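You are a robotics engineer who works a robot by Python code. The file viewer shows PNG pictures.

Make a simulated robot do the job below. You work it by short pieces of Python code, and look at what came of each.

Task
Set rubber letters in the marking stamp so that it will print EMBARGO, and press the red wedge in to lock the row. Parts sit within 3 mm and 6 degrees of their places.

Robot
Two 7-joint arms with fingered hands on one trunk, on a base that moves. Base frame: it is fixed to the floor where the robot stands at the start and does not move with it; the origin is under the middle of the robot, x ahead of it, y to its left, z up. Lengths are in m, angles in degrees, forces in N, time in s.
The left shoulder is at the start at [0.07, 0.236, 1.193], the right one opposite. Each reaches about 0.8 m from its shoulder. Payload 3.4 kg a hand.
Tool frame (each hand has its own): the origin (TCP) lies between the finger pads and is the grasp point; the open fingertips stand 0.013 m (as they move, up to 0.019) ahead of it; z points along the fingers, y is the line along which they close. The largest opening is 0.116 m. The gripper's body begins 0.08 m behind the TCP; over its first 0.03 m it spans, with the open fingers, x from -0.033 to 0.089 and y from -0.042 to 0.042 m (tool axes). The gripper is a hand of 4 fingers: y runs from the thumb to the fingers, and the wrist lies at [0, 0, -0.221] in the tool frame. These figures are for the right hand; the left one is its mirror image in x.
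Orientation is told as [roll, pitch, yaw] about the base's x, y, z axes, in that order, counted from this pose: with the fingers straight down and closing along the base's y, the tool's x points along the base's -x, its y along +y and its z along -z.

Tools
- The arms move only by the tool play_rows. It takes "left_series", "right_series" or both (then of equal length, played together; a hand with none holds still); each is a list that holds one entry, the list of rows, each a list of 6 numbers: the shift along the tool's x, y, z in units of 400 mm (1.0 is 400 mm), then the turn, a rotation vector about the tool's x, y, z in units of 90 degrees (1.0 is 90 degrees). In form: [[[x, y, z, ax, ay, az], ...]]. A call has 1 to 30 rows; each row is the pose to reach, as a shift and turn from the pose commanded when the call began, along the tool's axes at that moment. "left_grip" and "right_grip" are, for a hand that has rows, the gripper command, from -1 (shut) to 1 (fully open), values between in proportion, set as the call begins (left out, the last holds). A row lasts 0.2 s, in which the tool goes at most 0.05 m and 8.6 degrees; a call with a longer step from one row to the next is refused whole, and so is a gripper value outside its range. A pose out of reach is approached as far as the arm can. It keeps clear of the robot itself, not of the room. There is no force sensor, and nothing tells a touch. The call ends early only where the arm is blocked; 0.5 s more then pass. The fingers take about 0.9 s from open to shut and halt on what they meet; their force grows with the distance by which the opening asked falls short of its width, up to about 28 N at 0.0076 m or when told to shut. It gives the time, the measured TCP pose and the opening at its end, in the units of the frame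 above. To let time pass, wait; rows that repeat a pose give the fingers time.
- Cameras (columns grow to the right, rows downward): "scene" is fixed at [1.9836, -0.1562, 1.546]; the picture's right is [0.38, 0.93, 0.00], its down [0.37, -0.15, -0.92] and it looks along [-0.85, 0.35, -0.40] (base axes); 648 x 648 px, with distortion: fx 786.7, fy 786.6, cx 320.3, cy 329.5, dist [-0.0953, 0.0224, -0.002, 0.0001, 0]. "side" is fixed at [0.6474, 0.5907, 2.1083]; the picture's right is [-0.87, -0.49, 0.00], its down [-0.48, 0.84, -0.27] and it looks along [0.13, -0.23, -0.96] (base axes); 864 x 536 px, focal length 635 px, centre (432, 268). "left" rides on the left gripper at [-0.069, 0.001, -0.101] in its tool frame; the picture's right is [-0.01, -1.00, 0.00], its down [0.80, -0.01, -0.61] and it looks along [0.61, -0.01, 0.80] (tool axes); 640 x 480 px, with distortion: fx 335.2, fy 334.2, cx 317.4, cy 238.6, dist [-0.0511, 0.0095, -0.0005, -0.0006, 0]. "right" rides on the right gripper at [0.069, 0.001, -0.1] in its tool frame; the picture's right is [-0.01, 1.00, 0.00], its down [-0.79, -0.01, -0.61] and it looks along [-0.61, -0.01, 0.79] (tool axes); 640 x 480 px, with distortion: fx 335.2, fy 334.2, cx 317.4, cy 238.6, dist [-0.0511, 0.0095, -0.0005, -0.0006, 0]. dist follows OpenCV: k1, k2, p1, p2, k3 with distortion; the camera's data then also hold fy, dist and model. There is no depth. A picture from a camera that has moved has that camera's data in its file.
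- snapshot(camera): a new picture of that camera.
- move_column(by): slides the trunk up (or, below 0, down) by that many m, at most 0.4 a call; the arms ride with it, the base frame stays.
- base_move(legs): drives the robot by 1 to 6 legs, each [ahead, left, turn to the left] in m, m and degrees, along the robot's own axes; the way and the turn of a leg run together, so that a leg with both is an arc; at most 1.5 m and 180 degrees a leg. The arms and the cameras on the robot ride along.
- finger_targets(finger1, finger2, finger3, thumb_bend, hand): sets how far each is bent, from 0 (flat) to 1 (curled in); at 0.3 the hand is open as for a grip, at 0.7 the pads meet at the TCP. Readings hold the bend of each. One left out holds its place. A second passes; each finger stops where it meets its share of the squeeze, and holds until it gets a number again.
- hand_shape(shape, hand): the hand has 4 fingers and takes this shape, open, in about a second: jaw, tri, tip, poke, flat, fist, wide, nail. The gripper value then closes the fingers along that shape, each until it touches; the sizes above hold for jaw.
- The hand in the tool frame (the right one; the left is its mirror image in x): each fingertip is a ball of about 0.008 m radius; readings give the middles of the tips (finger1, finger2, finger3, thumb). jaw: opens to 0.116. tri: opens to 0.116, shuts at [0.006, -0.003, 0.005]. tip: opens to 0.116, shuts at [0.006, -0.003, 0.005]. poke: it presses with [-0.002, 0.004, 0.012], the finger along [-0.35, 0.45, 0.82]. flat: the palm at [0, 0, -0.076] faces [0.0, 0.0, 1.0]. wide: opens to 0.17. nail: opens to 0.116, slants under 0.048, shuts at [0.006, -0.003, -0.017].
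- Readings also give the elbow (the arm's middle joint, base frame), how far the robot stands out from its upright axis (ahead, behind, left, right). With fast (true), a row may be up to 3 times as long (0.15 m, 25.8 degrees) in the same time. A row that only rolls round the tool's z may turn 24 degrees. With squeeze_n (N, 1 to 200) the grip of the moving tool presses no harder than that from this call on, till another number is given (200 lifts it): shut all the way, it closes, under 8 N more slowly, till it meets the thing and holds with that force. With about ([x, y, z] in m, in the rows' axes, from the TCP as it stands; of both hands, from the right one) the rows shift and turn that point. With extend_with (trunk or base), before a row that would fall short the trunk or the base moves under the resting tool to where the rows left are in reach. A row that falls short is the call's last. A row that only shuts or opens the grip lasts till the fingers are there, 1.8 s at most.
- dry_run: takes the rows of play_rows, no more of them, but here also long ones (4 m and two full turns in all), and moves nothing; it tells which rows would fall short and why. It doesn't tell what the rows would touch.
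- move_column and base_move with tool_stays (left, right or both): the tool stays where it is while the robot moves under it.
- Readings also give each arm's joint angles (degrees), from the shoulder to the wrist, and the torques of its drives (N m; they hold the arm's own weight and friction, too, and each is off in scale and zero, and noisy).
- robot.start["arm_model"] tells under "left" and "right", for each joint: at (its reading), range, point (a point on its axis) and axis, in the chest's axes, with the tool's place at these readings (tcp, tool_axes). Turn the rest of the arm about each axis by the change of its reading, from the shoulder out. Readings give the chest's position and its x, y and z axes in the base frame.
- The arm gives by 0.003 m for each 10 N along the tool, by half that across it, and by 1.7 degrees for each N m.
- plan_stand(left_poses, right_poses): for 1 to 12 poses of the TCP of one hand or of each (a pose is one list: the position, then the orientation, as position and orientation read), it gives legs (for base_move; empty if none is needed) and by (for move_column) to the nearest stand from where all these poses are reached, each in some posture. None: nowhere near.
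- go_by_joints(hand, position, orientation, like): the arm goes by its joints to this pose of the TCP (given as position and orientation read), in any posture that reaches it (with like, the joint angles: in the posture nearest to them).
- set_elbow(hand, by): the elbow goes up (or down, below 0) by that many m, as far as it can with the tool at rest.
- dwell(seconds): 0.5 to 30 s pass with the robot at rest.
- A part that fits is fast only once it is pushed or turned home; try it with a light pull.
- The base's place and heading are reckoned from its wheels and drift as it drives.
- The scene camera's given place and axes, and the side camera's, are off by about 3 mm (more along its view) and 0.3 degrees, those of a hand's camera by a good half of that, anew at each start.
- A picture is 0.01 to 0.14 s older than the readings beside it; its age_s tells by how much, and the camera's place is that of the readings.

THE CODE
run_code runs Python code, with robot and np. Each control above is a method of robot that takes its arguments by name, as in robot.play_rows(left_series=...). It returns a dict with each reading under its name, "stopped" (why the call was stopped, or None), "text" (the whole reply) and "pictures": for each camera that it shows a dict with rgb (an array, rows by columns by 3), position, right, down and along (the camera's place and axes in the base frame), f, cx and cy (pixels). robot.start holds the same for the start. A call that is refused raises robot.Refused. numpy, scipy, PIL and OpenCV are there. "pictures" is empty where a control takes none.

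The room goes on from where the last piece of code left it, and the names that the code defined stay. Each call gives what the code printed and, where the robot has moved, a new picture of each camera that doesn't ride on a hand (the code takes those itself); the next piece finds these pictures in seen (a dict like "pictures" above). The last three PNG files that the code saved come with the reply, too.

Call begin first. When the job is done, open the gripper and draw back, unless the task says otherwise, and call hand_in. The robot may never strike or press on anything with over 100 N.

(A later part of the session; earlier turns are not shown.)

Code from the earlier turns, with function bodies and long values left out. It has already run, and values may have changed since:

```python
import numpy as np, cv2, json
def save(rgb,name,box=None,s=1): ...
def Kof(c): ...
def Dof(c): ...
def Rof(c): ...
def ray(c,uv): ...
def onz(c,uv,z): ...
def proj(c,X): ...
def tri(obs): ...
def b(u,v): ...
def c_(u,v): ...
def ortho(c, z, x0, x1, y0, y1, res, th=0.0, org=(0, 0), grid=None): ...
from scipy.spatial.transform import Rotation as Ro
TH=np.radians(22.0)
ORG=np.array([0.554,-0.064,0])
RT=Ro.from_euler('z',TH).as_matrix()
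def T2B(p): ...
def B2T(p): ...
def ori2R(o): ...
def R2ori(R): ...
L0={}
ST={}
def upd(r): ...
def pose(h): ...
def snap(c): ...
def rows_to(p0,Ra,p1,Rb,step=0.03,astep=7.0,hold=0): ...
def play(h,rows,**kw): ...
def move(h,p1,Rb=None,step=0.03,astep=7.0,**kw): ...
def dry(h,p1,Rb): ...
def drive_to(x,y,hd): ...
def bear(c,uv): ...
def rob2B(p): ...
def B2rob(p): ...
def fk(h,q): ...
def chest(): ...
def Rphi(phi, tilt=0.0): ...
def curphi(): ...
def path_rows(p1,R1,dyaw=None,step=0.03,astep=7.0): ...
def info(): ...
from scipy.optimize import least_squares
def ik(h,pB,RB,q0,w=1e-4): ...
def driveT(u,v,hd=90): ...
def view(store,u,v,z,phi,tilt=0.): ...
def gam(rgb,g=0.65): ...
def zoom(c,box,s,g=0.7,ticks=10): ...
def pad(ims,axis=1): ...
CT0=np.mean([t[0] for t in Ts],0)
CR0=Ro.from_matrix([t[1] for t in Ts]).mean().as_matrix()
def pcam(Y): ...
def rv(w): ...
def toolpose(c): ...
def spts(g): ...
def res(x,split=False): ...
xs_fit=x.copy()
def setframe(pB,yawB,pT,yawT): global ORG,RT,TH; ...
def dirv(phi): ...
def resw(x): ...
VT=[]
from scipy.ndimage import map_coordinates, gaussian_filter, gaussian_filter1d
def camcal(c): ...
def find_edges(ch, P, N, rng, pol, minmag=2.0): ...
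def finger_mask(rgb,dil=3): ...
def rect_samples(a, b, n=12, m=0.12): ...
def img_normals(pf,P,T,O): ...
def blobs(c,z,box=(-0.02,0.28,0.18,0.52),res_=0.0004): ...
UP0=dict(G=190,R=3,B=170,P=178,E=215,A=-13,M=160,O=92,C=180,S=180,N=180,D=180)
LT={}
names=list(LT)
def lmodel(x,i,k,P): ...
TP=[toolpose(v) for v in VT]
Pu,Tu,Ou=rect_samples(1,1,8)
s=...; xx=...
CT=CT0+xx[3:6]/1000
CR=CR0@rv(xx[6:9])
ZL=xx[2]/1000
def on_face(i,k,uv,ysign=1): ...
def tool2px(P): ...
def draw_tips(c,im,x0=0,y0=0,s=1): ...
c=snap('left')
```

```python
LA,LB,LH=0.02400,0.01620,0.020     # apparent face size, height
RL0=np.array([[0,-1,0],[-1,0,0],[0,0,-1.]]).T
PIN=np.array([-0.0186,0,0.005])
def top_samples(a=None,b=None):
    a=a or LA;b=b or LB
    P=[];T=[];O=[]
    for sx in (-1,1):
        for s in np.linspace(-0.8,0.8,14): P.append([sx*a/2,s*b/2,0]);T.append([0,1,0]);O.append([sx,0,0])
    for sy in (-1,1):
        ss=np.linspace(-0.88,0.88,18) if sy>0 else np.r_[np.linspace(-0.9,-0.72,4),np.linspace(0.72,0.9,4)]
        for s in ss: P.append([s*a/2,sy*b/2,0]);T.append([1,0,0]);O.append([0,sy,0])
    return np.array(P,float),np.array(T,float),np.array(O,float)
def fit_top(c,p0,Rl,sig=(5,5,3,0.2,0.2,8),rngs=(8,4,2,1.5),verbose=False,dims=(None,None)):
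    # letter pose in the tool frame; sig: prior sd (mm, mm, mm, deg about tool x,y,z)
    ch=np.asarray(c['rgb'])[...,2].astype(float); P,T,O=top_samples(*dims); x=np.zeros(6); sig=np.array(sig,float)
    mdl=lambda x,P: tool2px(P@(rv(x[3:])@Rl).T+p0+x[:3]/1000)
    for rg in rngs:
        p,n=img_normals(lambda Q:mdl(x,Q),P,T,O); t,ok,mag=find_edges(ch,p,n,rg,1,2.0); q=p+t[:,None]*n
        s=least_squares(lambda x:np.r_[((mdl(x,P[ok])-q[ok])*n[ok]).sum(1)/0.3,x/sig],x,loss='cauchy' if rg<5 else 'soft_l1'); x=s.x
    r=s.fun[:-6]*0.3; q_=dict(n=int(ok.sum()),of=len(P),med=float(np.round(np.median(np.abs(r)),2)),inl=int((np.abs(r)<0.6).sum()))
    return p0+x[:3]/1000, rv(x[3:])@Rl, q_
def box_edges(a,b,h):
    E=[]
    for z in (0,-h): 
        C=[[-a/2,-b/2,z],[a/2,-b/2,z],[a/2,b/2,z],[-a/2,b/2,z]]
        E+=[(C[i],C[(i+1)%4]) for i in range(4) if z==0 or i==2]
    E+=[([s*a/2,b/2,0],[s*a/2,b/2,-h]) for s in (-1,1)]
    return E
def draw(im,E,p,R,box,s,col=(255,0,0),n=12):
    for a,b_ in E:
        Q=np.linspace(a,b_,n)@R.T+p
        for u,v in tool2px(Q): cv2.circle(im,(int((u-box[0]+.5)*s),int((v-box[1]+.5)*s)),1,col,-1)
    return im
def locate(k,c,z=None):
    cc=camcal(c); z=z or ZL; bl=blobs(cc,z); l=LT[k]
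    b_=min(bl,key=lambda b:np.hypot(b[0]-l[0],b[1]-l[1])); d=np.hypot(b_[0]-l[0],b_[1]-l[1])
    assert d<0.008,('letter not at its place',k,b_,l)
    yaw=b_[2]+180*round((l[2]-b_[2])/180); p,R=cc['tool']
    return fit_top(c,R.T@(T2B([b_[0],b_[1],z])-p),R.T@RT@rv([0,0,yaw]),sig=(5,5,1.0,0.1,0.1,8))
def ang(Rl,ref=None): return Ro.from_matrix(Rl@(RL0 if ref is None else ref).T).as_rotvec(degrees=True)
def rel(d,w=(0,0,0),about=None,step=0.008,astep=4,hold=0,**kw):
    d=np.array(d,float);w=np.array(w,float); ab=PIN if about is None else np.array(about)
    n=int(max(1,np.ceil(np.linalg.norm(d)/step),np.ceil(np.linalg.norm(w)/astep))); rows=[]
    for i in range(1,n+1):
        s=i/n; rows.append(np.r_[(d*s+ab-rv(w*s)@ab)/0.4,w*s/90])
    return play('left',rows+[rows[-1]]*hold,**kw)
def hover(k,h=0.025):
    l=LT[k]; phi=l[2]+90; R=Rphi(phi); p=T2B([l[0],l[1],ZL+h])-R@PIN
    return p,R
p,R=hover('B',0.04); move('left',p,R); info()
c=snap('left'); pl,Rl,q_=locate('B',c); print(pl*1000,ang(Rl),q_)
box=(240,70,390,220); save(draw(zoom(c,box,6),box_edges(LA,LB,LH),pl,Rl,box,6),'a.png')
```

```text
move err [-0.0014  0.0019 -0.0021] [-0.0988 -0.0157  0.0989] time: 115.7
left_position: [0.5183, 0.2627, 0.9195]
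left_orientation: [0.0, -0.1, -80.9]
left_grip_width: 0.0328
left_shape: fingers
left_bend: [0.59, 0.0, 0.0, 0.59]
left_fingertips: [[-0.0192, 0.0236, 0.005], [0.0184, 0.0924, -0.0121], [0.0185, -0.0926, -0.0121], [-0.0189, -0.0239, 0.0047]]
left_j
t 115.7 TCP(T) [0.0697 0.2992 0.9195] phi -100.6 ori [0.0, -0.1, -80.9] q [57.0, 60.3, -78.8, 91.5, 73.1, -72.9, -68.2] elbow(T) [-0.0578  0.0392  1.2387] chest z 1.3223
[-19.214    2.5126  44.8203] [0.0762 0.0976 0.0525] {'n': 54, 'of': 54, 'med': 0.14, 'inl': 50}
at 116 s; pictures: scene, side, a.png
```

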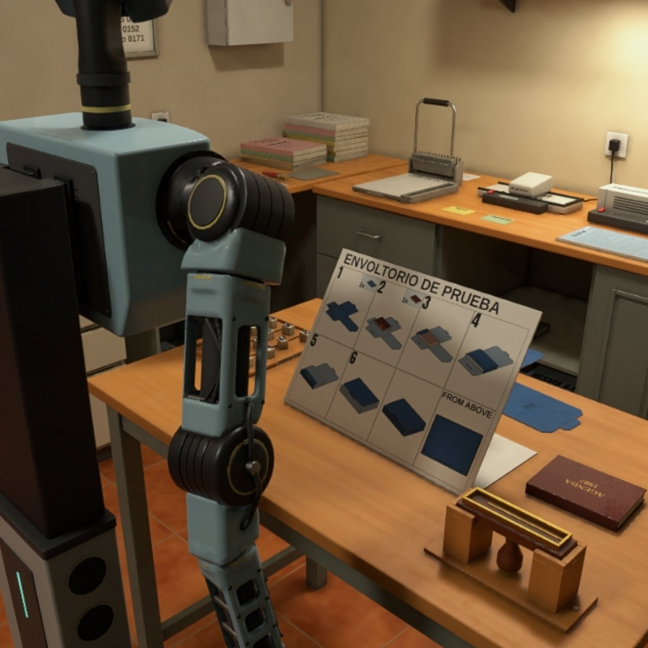

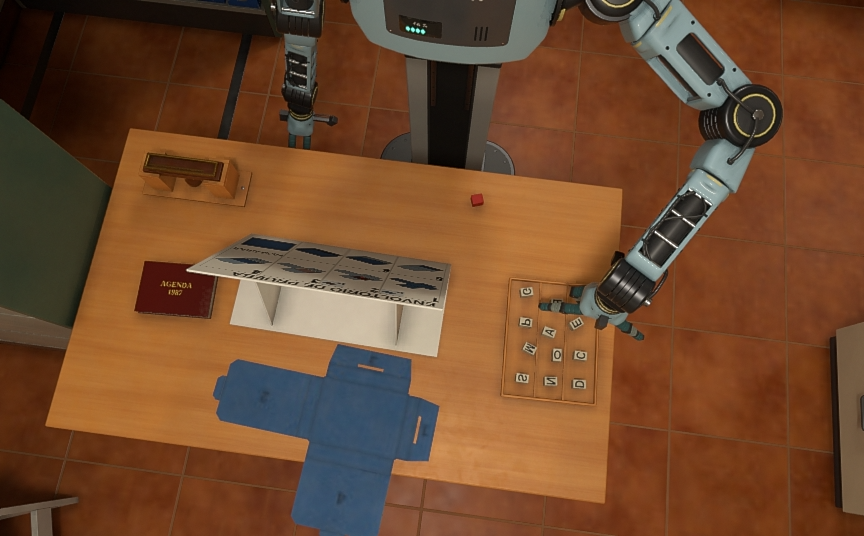

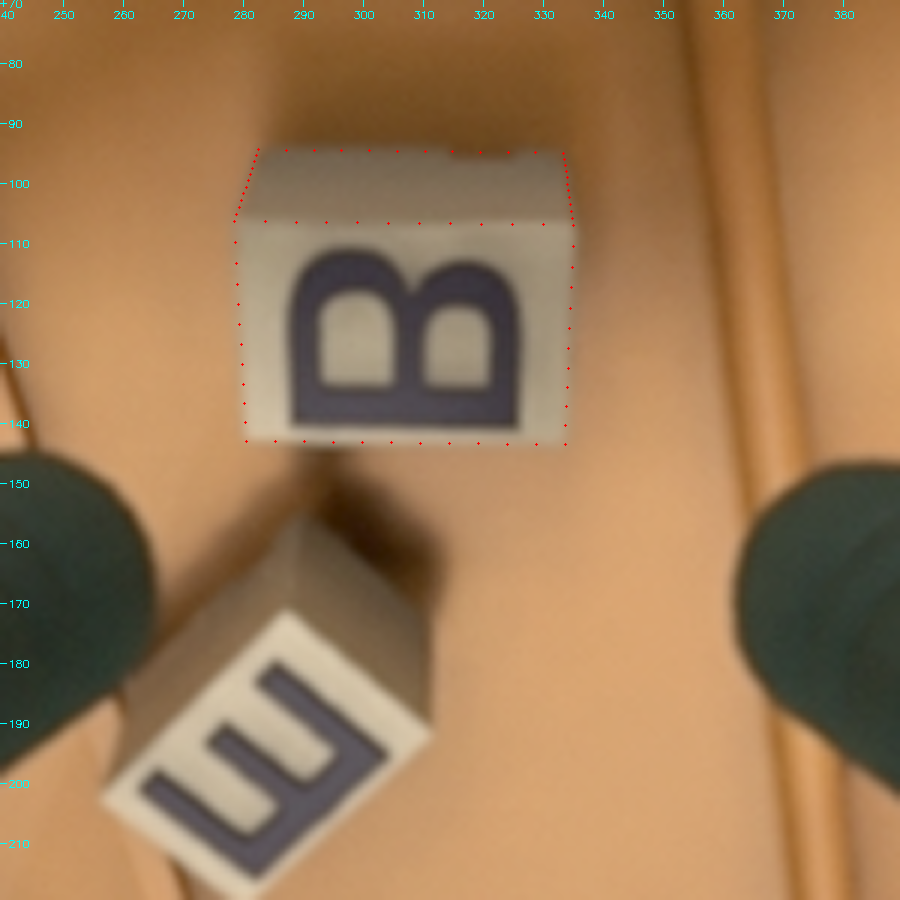

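```python
GZ=0.001   # top face in the tool frame when gripped
def approach(pl,Rl,zs=(0.022,0.010,GZ),dims=(None,None),fit=None,xoff=0.):
    fit=fit or fit_top
    for z in zs:
        w=np.array([0,0,ang(Rl)[2]]); tgt=np.array([PIN[0]+xoff,0,z]); d=pl-tgt
        rel(d,w,about=tgt)
        c=snap('left'); pl,Rl,q_=fit(c,tgt,rv(-w)@Rl,sig=(3,3,1.0,0.1,0.1,2),rngs=(6,3,1.5),dims=dims)
        print('z',z,'->',pl*1000,ang(Rl),q_,'TCP',B2T(pose('left')[0]))
    return pl,Rl,c
pl,Rl,c=approach(pl,Rl,(0.025,0.014,0.007))
box=(230,100,400,220); save(draw(zoom(c,box,6),box_edges(LA,LB,LH),pl,Rl,box,6),'a.png')
```

```text
z 0.025 -> [-18.3481   0.3004  27.2329] [0.0657 0.0884 1.2467] {'n': 48, 'of': 54, 'med': 0.19, 'inl': 40} TCP [0.0724 0.2965 0.9019]
z 0.014 -> [-18.5856  -0.6938  13.3545] [ 0.0569  0.0863 -2.4977] {'n': 49, 'of': 54, 'med': 0.29, 'inl': 40} TCP [0.0726 0.2974 0.8877]
z 0.007 -> [-18.5276  -0.1233   6.2725] [ 0.057   0.0884 -0.7074] {'n': 52, 'of': 54, 'med': 0.25, 'inl': 44} TCP [0.0733 0.2971 0.8816]
at 118 s; pictures: scene, side, a.png
```

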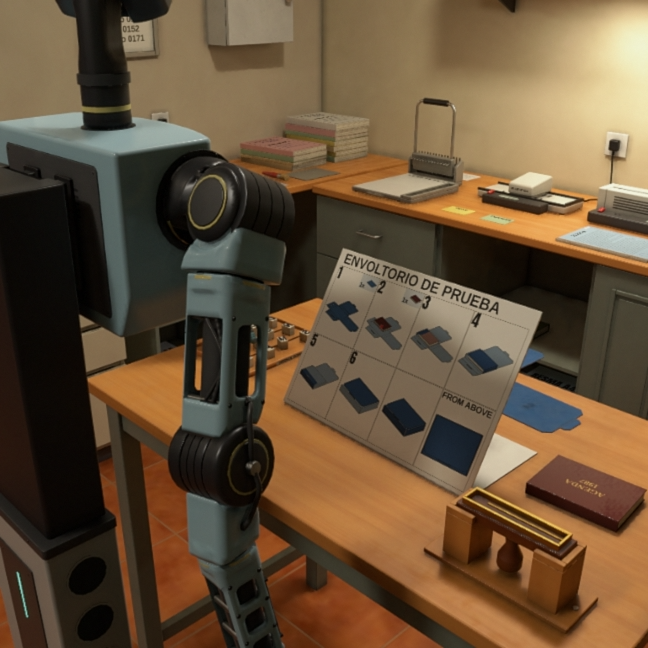

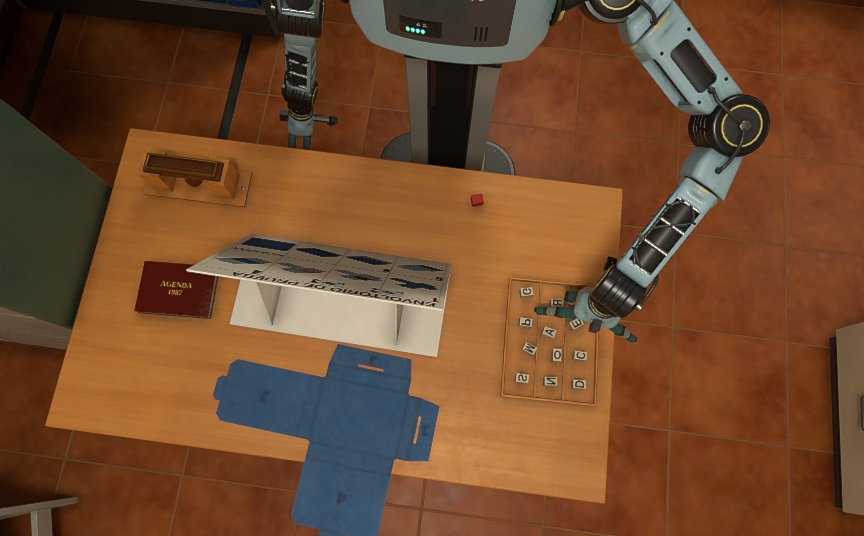

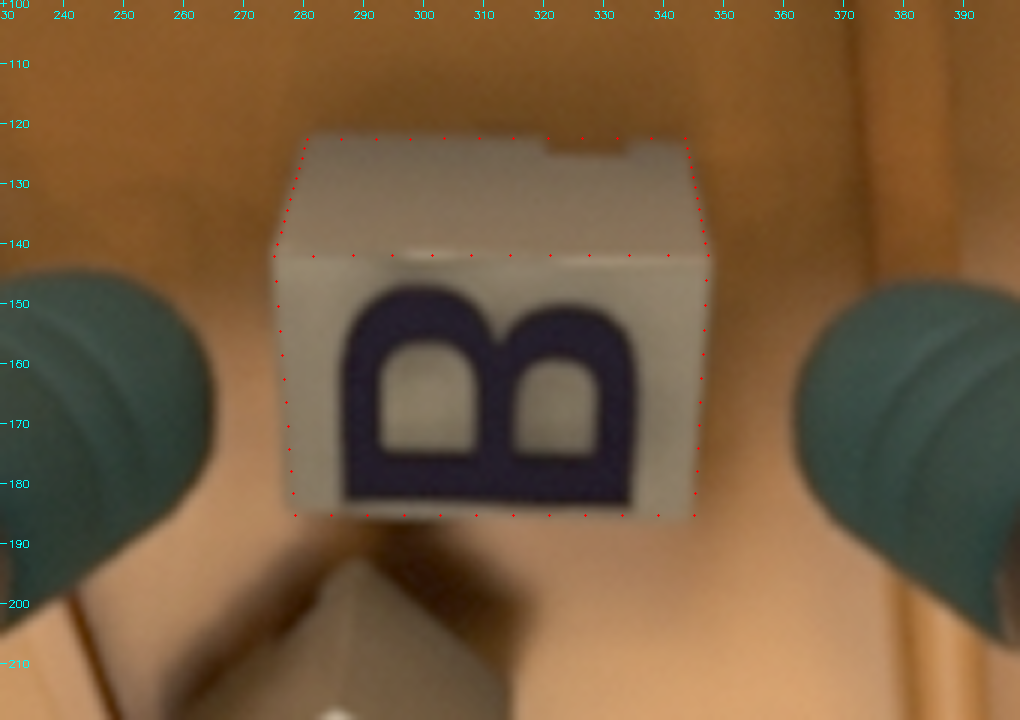

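```python
def feats(rgb):
    f=np.asarray(rgb).astype(float); R_,G_,B_=f[...,0],f[...,1],f[...,2]
    return [(R_+G_+B_)/3,(B_-R_)*0.9,(G_-(R_+B_)/2)*1.3]
def find_edges_c(F,P,N,rng,minmag=1.0,dirs=None,wid=(-1.5,-0.5,0.5,1.5),bias=0.):
    ts=np.arange(-rng-1.5,rng+1.51,0.25); Tn=np.c_[-N[:,1],N[:,0]]; G=[]
    for ch in F:
        prof=0
        for o in wid:
            Q=P[:,None,:]+ts[None,:,None]*N[:,None,:]+o*Tn[:,None,:]
            prof=prof+map_coordinates(ch,[Q[...,1],Q[...,0]],order=1,mode='nearest')/len(wid)
        G.append(-gaussian_filter1d(prof,2.5,axis=1,order=1,mode='nearest')*4)
    G=np.stack(G,-1); g=np.linalg.norm(G,axis=-1)
    if dirs is not None:
        # drop gradients whose sign disagrees with the expected inside-minus-outside colour
        agree=(G*dirs[:,None,:]).sum(-1); g=np.where((agree>0)|(np.abs(dirs).sum(1)==0)[:,None],g,0)
    pk=np.zeros_like(g,bool); pk[:,1:-1]=(g[:,1:-1]>=g[:,:-2])&(g[:,1:-1]>g[:,2:])&(g[:,:-2]>0)&(g[:,2:]>0); pk[:,:6]=False; pk[:,-6:]=False
    score=np.where(pk,g*np.exp(-0.5*(ts/(rng*0.8))**2),-1); i=np.argmax(score,1); k=np.arange(len(P)); ok=score[k,i]>0; i=np.clip(i,1,len(ts)-2)
    a,b_,c_=g[k,i-1],g[k,i],g[k,i+1]; den=np.minimum(a-2*b_+c_,-1e-9); t=ts[i]+np.clip(0.5*(a-c_)/den,-1,1)*0.25
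    ok&=(b_>minmag)&(P[:,0]>5)&(P[:,0]<634)&(P[:,1]>5)&(P[:,1]<474)
    return t,ok,b_
def letter_samples(a,b,h,side=True,bottom=True,hs=None):
    P=[];T=[];O=[];D=[];G=[]
    def add(p,t,o,d,g): P.append(p);T.append(t);O.append(o);D.append(d);G.append(g)
    for sx in (-1,1):
        for s in np.linspace(-0.82,0.82,14): add([sx*a/2,s*b/2,0],[0,1,0],[sx,0,0],[1,0.8,0.3],0+(sx>0))
    for s in np.linspace(-0.9,0.9,22): add([s*a/2,b/2,0],[1,0,0],[0,1,0],[1,0.5,0],2)
    for s in np.r_[np.linspace(-0.9,-0.74,4),np.linspace(0.74,0.9,4)]: add([s*a/2,-b/2,0],[1,0,0],[0,-1,0],[1,0.8,0.3],3)
    if side:
        for sx in (-1,1):
            for s in np.linspace(0.15,0.85,8): add([sx*a/2,b/2,-s*(hs or h)],[0,0,1],[sx,0,0],[0,0,0],4+(sx>0))
    if bottom:
        for s in np.r_[np.linspace(-0.88,0.12,14),0.8,0.87]: add([s*a/2,b/2,-h],[1,0,0],[0,0,-1],[0,0,0],6)
    return [np.array(z,float) for z in (P,T,O,D,G)]
def fit_box(c,p0,Rl,sig=(5,5,3,0.2,0.2,8),rngs=(6,3,1.5),dims=(None,None),side=True,bottom=True,hs=None,dbg=None):
    F=feats(c['rgb']); P,T,O,D,G=letter_samples(dims[0] or LA,dims[1] or LB,LH,side,bottom,hs); x=np.zeros(6); sig=np.array(sig,float)
    mdl=lambda x,P: tool2px(P@(rv(x[3:])@Rl).T+p0+x[:3]/1000)
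    for rg in list(rngs)+[rngs[-1]]:
        p,n=img_normals(lambda Q:mdl(x,Q),P,T,O); t,ok,mag=find_edges_c(F,p,n,rg,1.2,D); q=p+t[:,None]*n
        sg=np.sqrt(0.2**2+(1.2/np.maximum(mag,0.1))**2)[ok]*max(1,rg/2)
        def f(x):
            r=((mdl(x,P[ok])-q[ok])*n[ok]).sum(1)/sg
            return np.r_[np.sign(r)*np.sqrt(4*np.log1p(r*r/4)),x/sig]
        s=least_squares(f,x); x=s.x
    r=((mdl(x,P)-q)*n).sum(1); q_=dict(n=int(ok.sum()),of=len(P),med=float(np.round(np.median(np.abs(r[ok])),2)),inl=int((np.abs(r[ok])<0.6).sum()),
        grp=[float(np.round(-np.median(r[ok&(G==g)]),2)) if (ok&(G==g)).any() else None for g in range(7)])
    if dbg is not None: dbg.update(q=q[ok],sd=np.sqrt(np.diag(np.linalg.inv(s.jac.T@s.jac))))
    return p0+x[:3]/1000, rv(x[3:])@Rl, q_
def showfit(c,pl,Rl,dbg=None,box=(230,100,400,220),s=6,E=None):
    im=draw(zoom(c,box,s),E or box_edges(LA,LB,LH),pl,Rl,box,s)
    if dbg:
        for u,v in dbg['q']: cv2.circle(im,(int((u-box[0]+.5)*s),int((v-box[1]+.5)*s)),1,(0,255,0),-1)
    return im
for i in range(3):
    c=snap('left'); dbg={}
    p2,R2,q_=fit_box(c,pl,Rl,sig=(3,3,3,0.2,0.2,3) if i<2 else (3,3,3,5,5,5),dbg=dbg); print(p2*1000,ang(R2),q_,dbg['sd'])
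save(showfit(c,p2,R2,dbg),'a.png')
```

```text
[-19.2575   0.061    4.8259] [0.0196 0.6464 1.0121] {'n': 88, 'of': 90, 'med': 0.12, 'inl': 84, 'grp': [0.11, 0.06, 0.18, 0.13, -0.26, -0.22, -0.01]} [0.0454 0.0145 0.1019 0.1349 0.0923 0.1205]
[-19.2666   0.0574   4.84  ] [-0.0039  0.7143  1.0628] {'n': 88, 'of': 90, 'med': 0.12, 'inl': 84, 'grp': [0.11, 0.07, 0.17, 0.11, -0.27, -0.17, -0.01]} [0.044  0.0143 0.0994 0.1308 0.0895 0.1184]
[-19.3118   0.0618   4.7892] [-0.0237  0.8703  1.1503] {'n': 85, 'of': 90, 'med': 0.13, 'inl': 83, 'grp': [0.12, 0.08, 0.06, 0.05, -0.27, -0.2, 0.06]} [0.0462 0.0157 0.102  0.1799 0.1025 0.1298]
at 118 s; pictures: a.png
```

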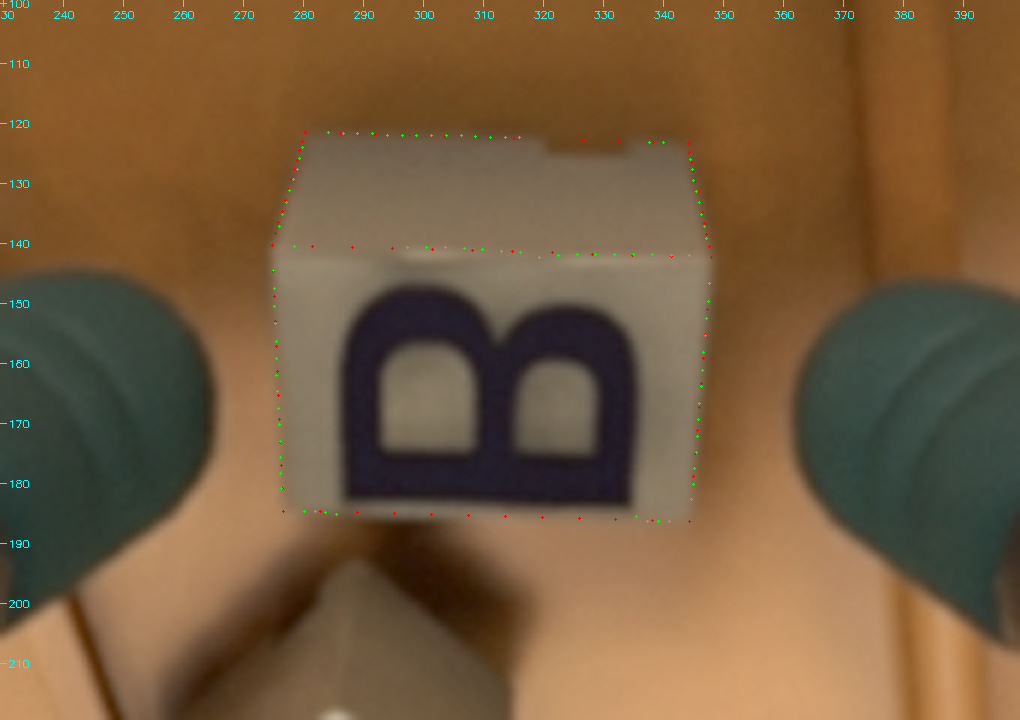

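```python
pl,Rl,_=fit_box(c,pl,Rl,sig=(3,3,3,0.2,0.2,3))
pl,Rl,c=approach(pl,Rl,(GZ,),fit=fit_box)
im1=showfit(c,pl,Rl)
play('left',[[0]*6],squeeze_n=8)
r=upd(robot.finger_targets(hand='left',finger1=0.72,thumb_bend=0.72)); print(r['left_grip_width'],r['left_bend'],r['left_fingertips'])
c=snap('left'); pl,Rl,q_=fit_box(c,pl,Rl,sig=(3,3,3,5,5,5)); print(pl*1000,ang(Rl),q_)
im2=showfit(c,pl,Rl)
rel([0,0,-0.010]); print(ST['left_grip_width'],ST['left_bend'])
c=snap('left'); dbg={}; pl,Rl,q_=fit_box(c,pl,Rl,sig=(3,3,3,5,5,5),dbg=dbg); print(pl*1000,ang(Rl),q_)
save(im1,'a.png');save(im2,'b.png');save(showfit(c,pl,Rl,dbg),'c.png')
```

```text
z 0.001 -> [-19.4988   0.2326   1.0043] [0.0339 0.6237 0.7092] {'n': 87, 'of': 90, 'med': 0.18, 'inl': 80, 'grp': [0.14, 0.05, -0.03, -0.03, -0.29, -0.14, 0.06]} TCP [0.0718 0.2989 0.8782]
0.0213 [0.6, 0.0, 0.0, 0.67] [[-0.019, 0.0214, 0.0054], [0.0196, 0.0949, -0.0135], [0.0195, -0.0954, -0.0155], [-0.0191, -0.0153, 0.0055]]
[-23.6106   0.9007  -9.8715] [0.3462 2.1416 0.2315] {'n': 65, 'of': 90, 'med': 0.27, 'inl': 49, 'grp': [-0.27, -0.69, 0.08, 0.09, 0.03, -0.1, -0.0]}
0.0211 [0.61, 0.0, 0.0, 0.67]
[-23.5531   0.6264  -9.6003] [ 0.04    2.0467 -0.177 ] {'n': 56, 'of': 90, 'med': 0.33, 'inl': 45, 'grp': [0.06, -1.3, 0.19, 0.25, -0.05, -0.01, 0.09]}
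at 122 s; pictures: scene, side, a.png, b.png, c.png
```

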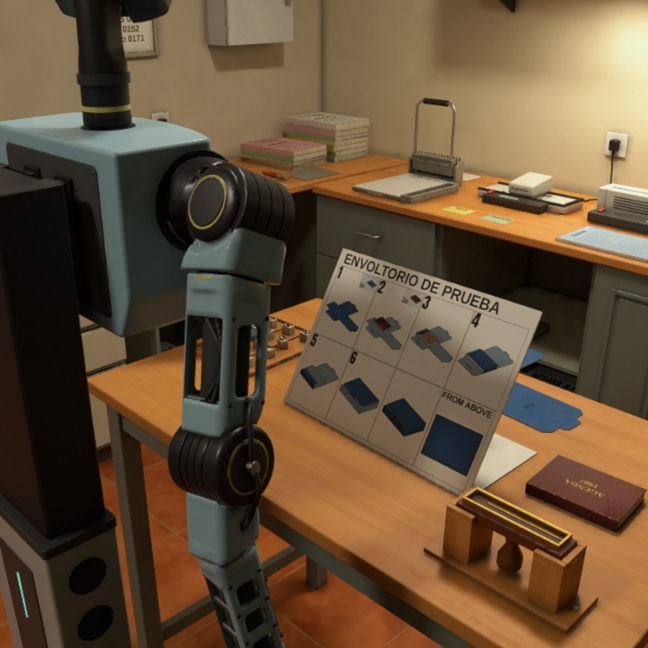

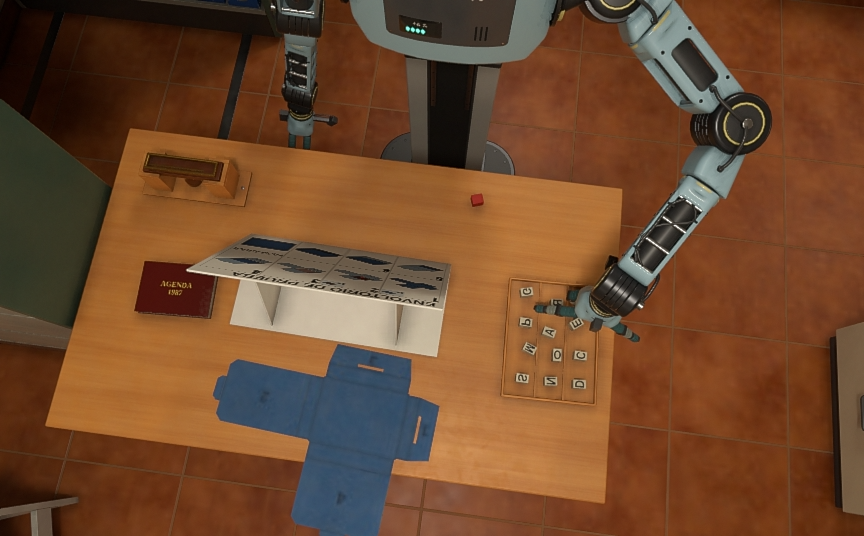

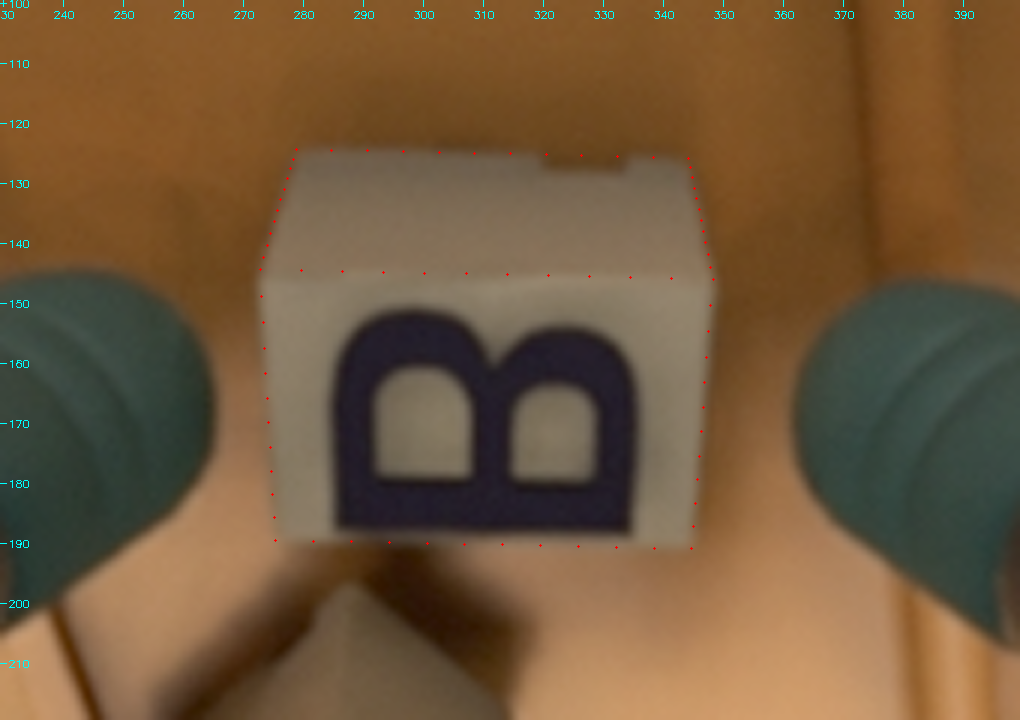

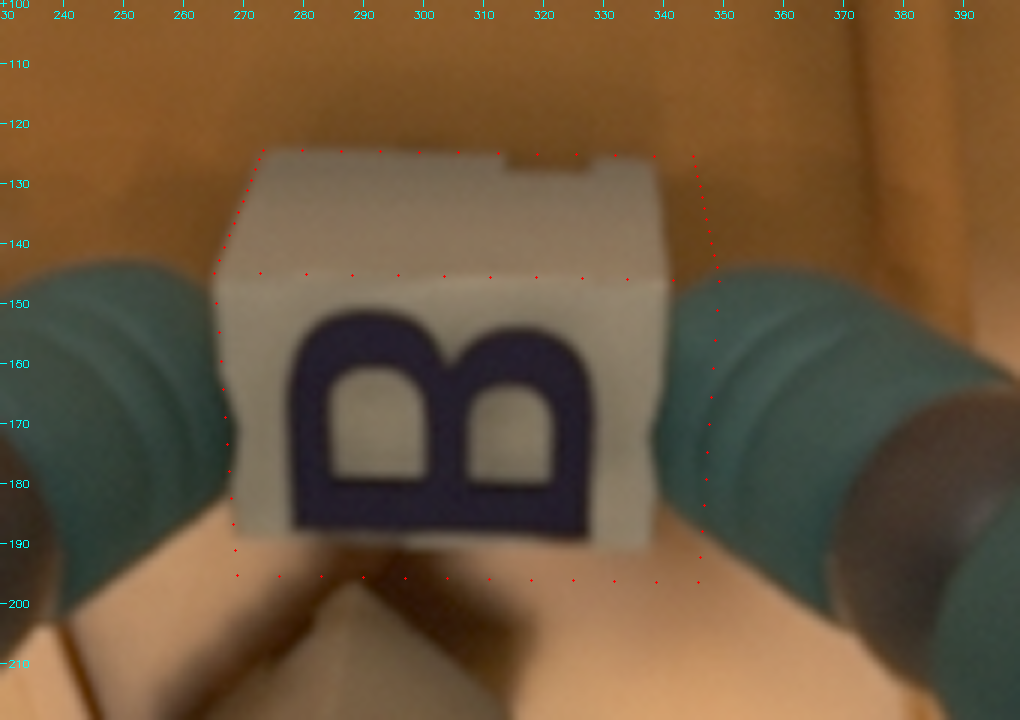

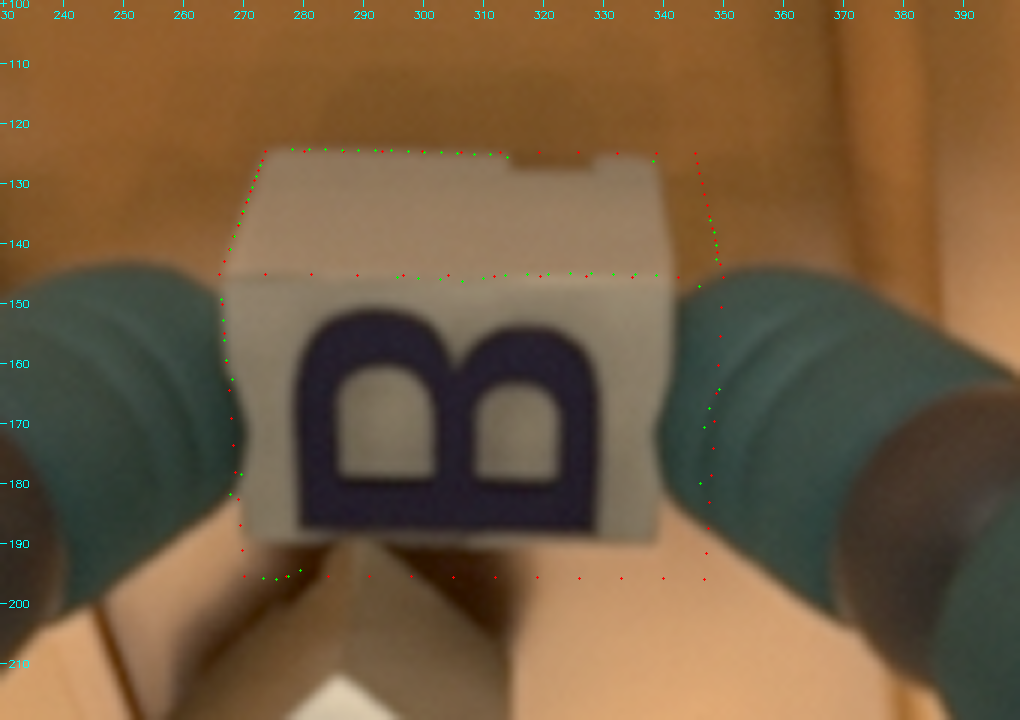

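```python
def letter_samples(a,b,h,side=True,bottom=True,hs=None):
    P=[];T=[];O=[];D=[];G=[]
    def add(p,t,o,d,g): P.append(p);T.append(t);O.append(o);D.append(d);G.append(g)
    for sx in (-1,1):
        for s in (np.r_[np.linspace(0.45,0.85,7),np.linspace(-0.88,-0.66,4)] if HELD else np.linspace(-0.82,0.82,14)): add([sx*a/2,s*b/2,0],[0,1,0],[sx,0,0],[1,0.8,0.3] if not HELD else [0,0,0],0+(sx>0))
    for s in np.linspace(-0.9,0.9,22): add([s*a/2,b/2,0],[1,0,0],[0,1,0],[1,0.5,0],2)
    for s in np.r_[np.linspace(-0.9,-0.74,4),np.linspace(0.74,0.9,4)]: add([s*a/2,-b/2,0],[1,0,0],[0,-1,0],[0,0,0],3)
    if side:
        for sx in (-1,1):
            for s in np.linspace(0.15,0.88,10): add([sx*a/2,b/2,-s*(hs or h)],[0,0,1],[sx,0,0],[0,0,0],4+(sx>0))
    if bottom:
        for s in np.r_[np.linspace(-0.88,0.12,14),0.8,0.87]: add([s*a/2,b/2,-h],[1,0,0],[0,0,-1],[0,0,0],6)
    return [np.array(z,float) for z in (P,T,O,D,G)]
def fit_held(c,p0,Rl,dbg=None,ys=(-3,-1.5,0,1.5,3),sig=(1.5,1.5,1.0,3,3,3),**kw):
    global HELD
    HELD=True; best=None
    for dy in ys:
        d={}; r=fit_box(c,p0+[0,dy/1000,0],Rl,sig=sig,rngs=(4,2.5,1.5),dbg=d,**kw)
        if best is None or r[2]['inl']>best[0][2]['inl']: best=(r,d)
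    HELD=False
    if dbg is not None: dbg.update(best[1])
    return best[0]
HELD=False
for i in range(2):
    c=snap('left'); dbg={}; pl,Rl,q_=fit_held(c,np.array([-0.0193,0,0.001]),RL0,dbg); print(pl*1000,ang(Rl),q_,dbg['sd'])
save(showfit(c,pl,Rl,dbg),'c.png')
```

```text
[-19.4726   2.2419   1.0647] [0.3856 0.4904 0.1218] {'n': 78, 'of': 88, 'med': 0.23, 'inl': 75, 'grp': [0.29, 0.1, 0.2, -0.02, -0.26, -0.15, 0.18]} [0.0532 0.0187 0.1072 0.1577 0.1214 0.1296]
[-19.4775   2.2397   1.0562] [0.3809 0.488  0.1278] {'n': 78, 'of': 88, 'med': 0.22, 'inl': 73, 'grp': [0.31, 0.12, 0.19, -0.05, -0.24, -0.14, 0.12]} [0.0535 0.0186 0.1069 0.1583 0.1221 0.1289]
at 122 s; pictures: c.png
```

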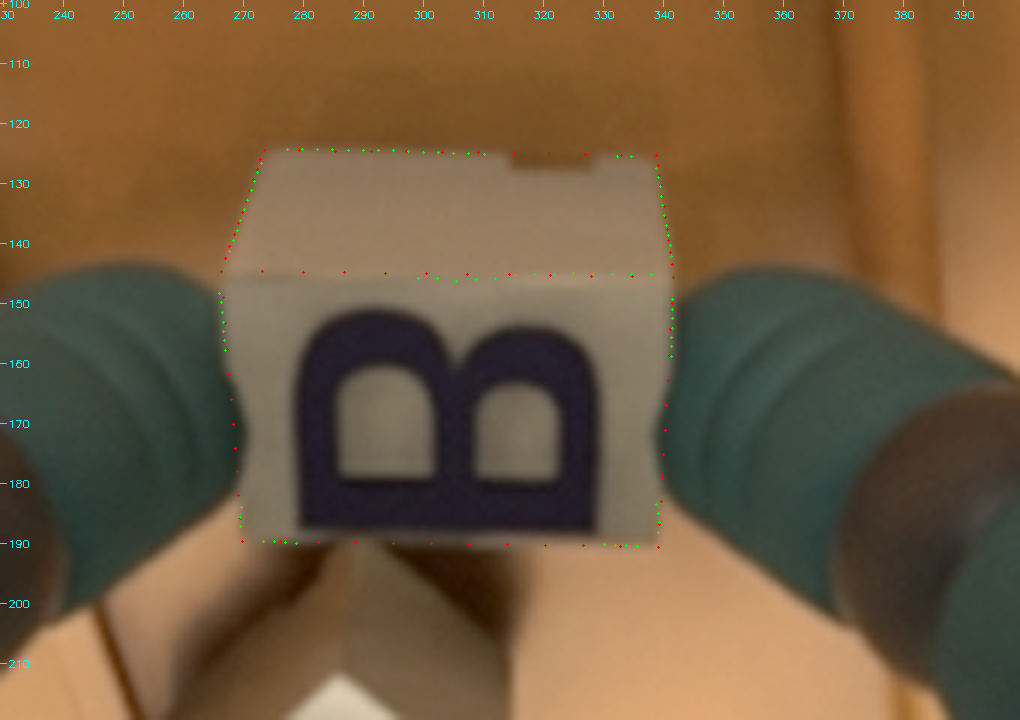

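```python
rel([-0.014,0.002,0.005]); rel([0,0,0.0045],step=0.003)
c=snap('left'); pl,Rl,q_=fit_held(c,pl,RL0,ys=(0,)); print('down',pl*1000,ang(Rl),q_,B2T(pose('left')[0]))
r=upd(robot.finger_targets(hand='left',finger1=0.57,thumb_bend=0.61)); print(r['left_grip_width'],r['left_bend'],r['left_fingertips'])
c=snap('left'); dbg={}; pl,Rl,q_=fit_box(c,pl,Rl,sig=(2,2,2,3,3,3),dbg=dbg); print('released',pl*1000,ang(Rl),q_)
save(showfit(c,pl,Rl,dbg),'a.png')
p,R=toolpose(c); b_=B2T(p+R@pl); LT['B'][:2]=b_[:2]; print(b_)
rel([0,0,-0.035],step=0.01)
upd(robot.finger_targets(hand='left',finger1=0.59,thumb_bend=0.59))
def locate(k,c,z=None):
    cc=camcal(c); z=z or ZL; bl=blobs(cc,z); l=LT[k]; p,R=cc['tool']
    b_=min(bl,key=lambda b:np.hypot(b[0]-l[0],b[1]-l[1])) if bl else None
    if b_ is None or np.hypot(b_[0]-l[0],b_[1]-l[1])>0.008:
        print('no blob for',k,b_); b_=l
    yaw=b_[2]+180*round((l[2]-b_[2])/180)
    return fit_box(c,R.T@(T2B([b_[0],b_[1],z])-p),R.T@RT@rv([0,0,yaw]),sig=(3,3,1.0,0.2,0.2,4))
p,R=hover('E',0.04); move('left',p,R); info()
c=snap('left'); pl,Rl,q_=locate('E',c); print(pl*1000,ang(Rl),q_)
save(showfit(c,pl,Rl,box=(200,40,440,240),s=4),'b.png')
```

```text
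down [-19.4278   2.2684   1.1731] [0.2813 0.5435 0.314 ] {'n': 87, 'of': 88, 'med': 0.2, 'inl': 76, 'grp': [0.37, 0.11, -0.2, -0.16, -0.13, -0.11, 0.01]} [0.0706 0.2829 0.8772]
0.034 [0.56, 0.0, 0.0, 0.62] [[-0.0184, 0.0287, 0.0045], [0.0196, 0.0949, -0.0135], [0.0195, -0.0954, -0.0155], [-0.0189, -0.0218, 0.0047]]
released [-19.5147   2.4044   0.8377] [0.0513 0.7603 0.55  ] {'n': 92, 'of': 94, 'med': 0.19, 'inl': 84, 'grp': [0.24, 0.17, -0.07, -0.21, -0.2, -0.16, -0.02]}
[0.0678 0.2639 0.8764]
move err [ 0.0014  0.0027 -0.0013] [ 0.0314  0.2214 -0.3189] time: 128.5
left_position: [0.5147, 0.2931, 0.9203]
left_orientation: [-0.1, 0.2, -34.8]
left_grip_width: 0.033
left_shape: fingers
left_bend: [0.59, 0.0, 0.0, 0.6]
left_fingertips: [[-0.0192, 0.0242, 0.0055], [0.0196, 0.0949, -0.0135], [0.0195, -0.0954, -0.0155], [-0.019, -0.0245, 0.0059]]
left_joi
t 128.5 TCP(T) [0.0765 0.329  0.9203] phi -54.5 ori [-0.1, 0.2, -34.8] q [56.5, 53.7, -75.0, 82.8, 71.8, -75.3, -25.4] elbow(T) [-0.0413  0.0608  1.2271] chest z 1.3236
no blob for E (0.06844324340820312, 0.26165947265625, -9.462321281433105, 0.023344656372070314, 0.015519265747070313)
[-22.2406  -1.7295  42.8218] [-0.159  -0.1906 -0.941 ] {'n': 83, 'of': 94, 'med': 0.13, 'inl': 83, 'grp': [0.21, 0.04, -0.13, -0.14, -0.37, 0.05, 0.03]}
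at 128 s; pictures: scene, side, a.png, b.png
```

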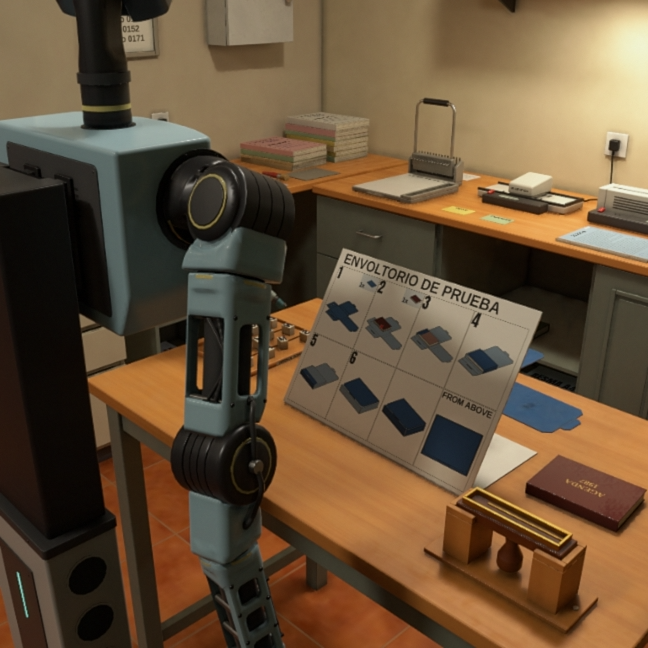

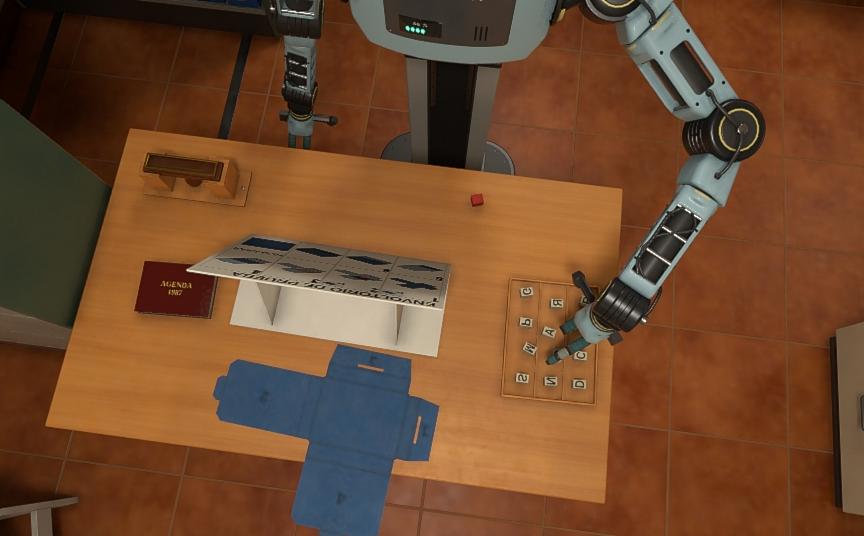

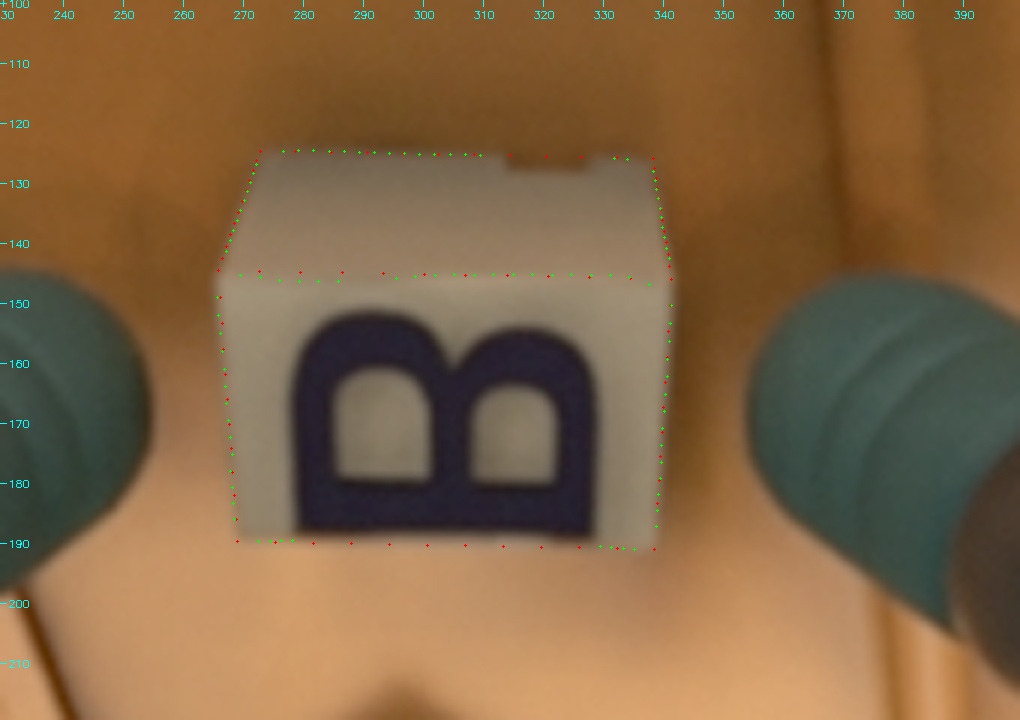

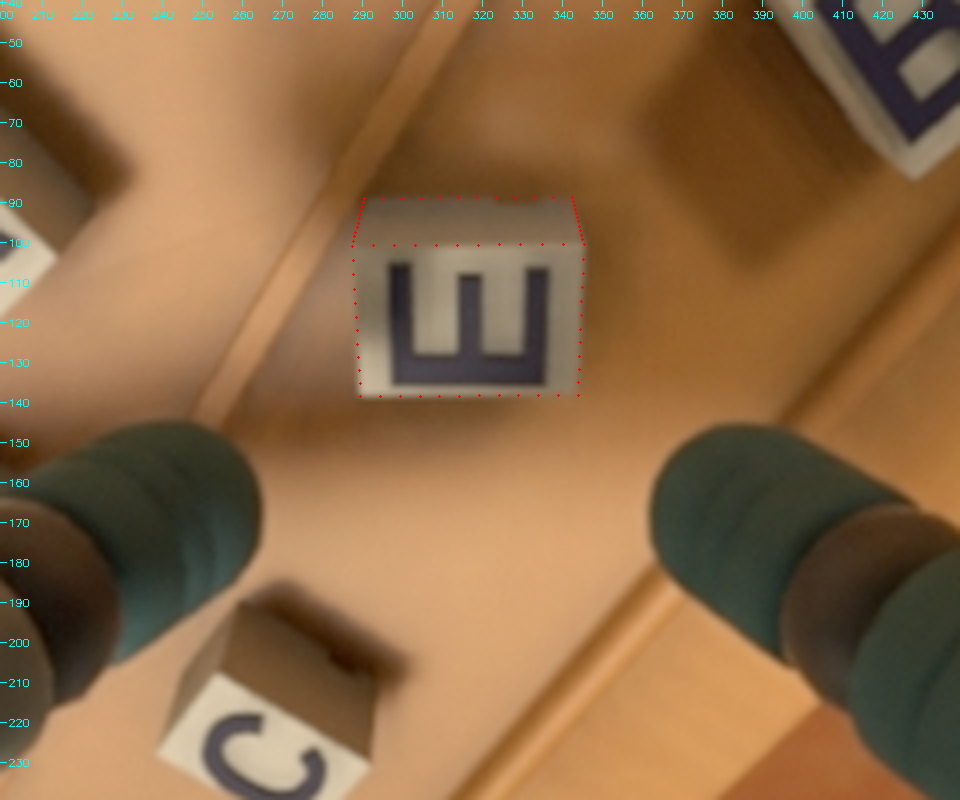

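```python
def grip():
    upd(robot.finger_targets(hand='left',finger1=0.615,thumb_bend=0.615))
    r=upd(robot.finger_targets(hand='left',finger1=0.72,thumb_bend=0.72)); print('grip',r['left_grip_width'],r['left_bend'],r['left_fingertips'][0],r['left_fingertips'][3])
def pick(pl,Rl):
    pl,Rl,c=approach(pl,Rl,(0.025,0.012,0.005,GZ),fit=fit_box)
    assert abs(pl[2]-GZ)<0.0015 and abs(pl[1])<0.002
    grip()
    rel([0,0,-0.012],step=0.004)
    c=snap('left'); dbg={}; pl,Rl,q_=fit_held(c,np.array([pl[0],0,pl[2]]),RL0,dbg); print('held',pl*1000,ang(Rl),q_)
    save(showfit(c,pl,Rl,dbg),'a.png'); return pl,Rl
hp,hR=pick(pl,Rl)
```

```text
z 0.025 -> [-19.1939  -0.0255  25.6113] [-0.1505 -0.3227  0.2618] {'n': 89, 'of': 94, 'med': 0.11, 'inl': 88, 'grp': [0.2, 0.05, -0.17, -0.2, -0.05, -0.01, 0.08]} TCP [0.0756 0.3265 0.9024]
z 0.012 -> [-18.5918   0.1946  12.0693] [-0.1949 -0.1479  0.3077] {'n': 91, 'of': 94, 'med': 0.1, 'inl': 82, 'grp': [0.02, 0.02, 0.36, 0.0, -0.06, -0.04, -0.05]} TCP [0.0754 0.3259 0.8882]
z 0.005 -> [-19.4427  -0.1758   5.4004] [-0.0213 -0.2682  0.0348] {'n': 85, 'of': 94, 'med': 0.15, 'inl': 84, 'grp': [0.14, -0.04, -0.32, -0.28, -0.09, 0.2, -0.03]} TCP [0.0759 0.3266 0.8819]
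z 0.001 -> [-17.8931   0.6703   0.9802] [ 0.0751 -0.304  -0.1303] {'n': 90, 'of': 94, 'med': 0.12, 'inl': 82, 'grp': [0.21, -0.01, -0.25, -0.17, -0.1, 0.06, -0.01]} TCP [0.0756 0.3242 0.8776]
grip 0.0213 [0.61, 0.0, 0.0, 0.66] [-0.0194, 0.0201, 0.0058] [-0.0197, -0.0151, 0.0062]
held [-17.632    0.9625   1.4531] [0.3577 0.2631 0.2218] {'n': 68, 'of': 88, 'med': 0.1, 'inl': 66, 'grp': [0.11, -0.01, 0.23, 0.05, -0.23, -0.02, 0.05]}
at 134 s; pictures: scene, side, a.png
```

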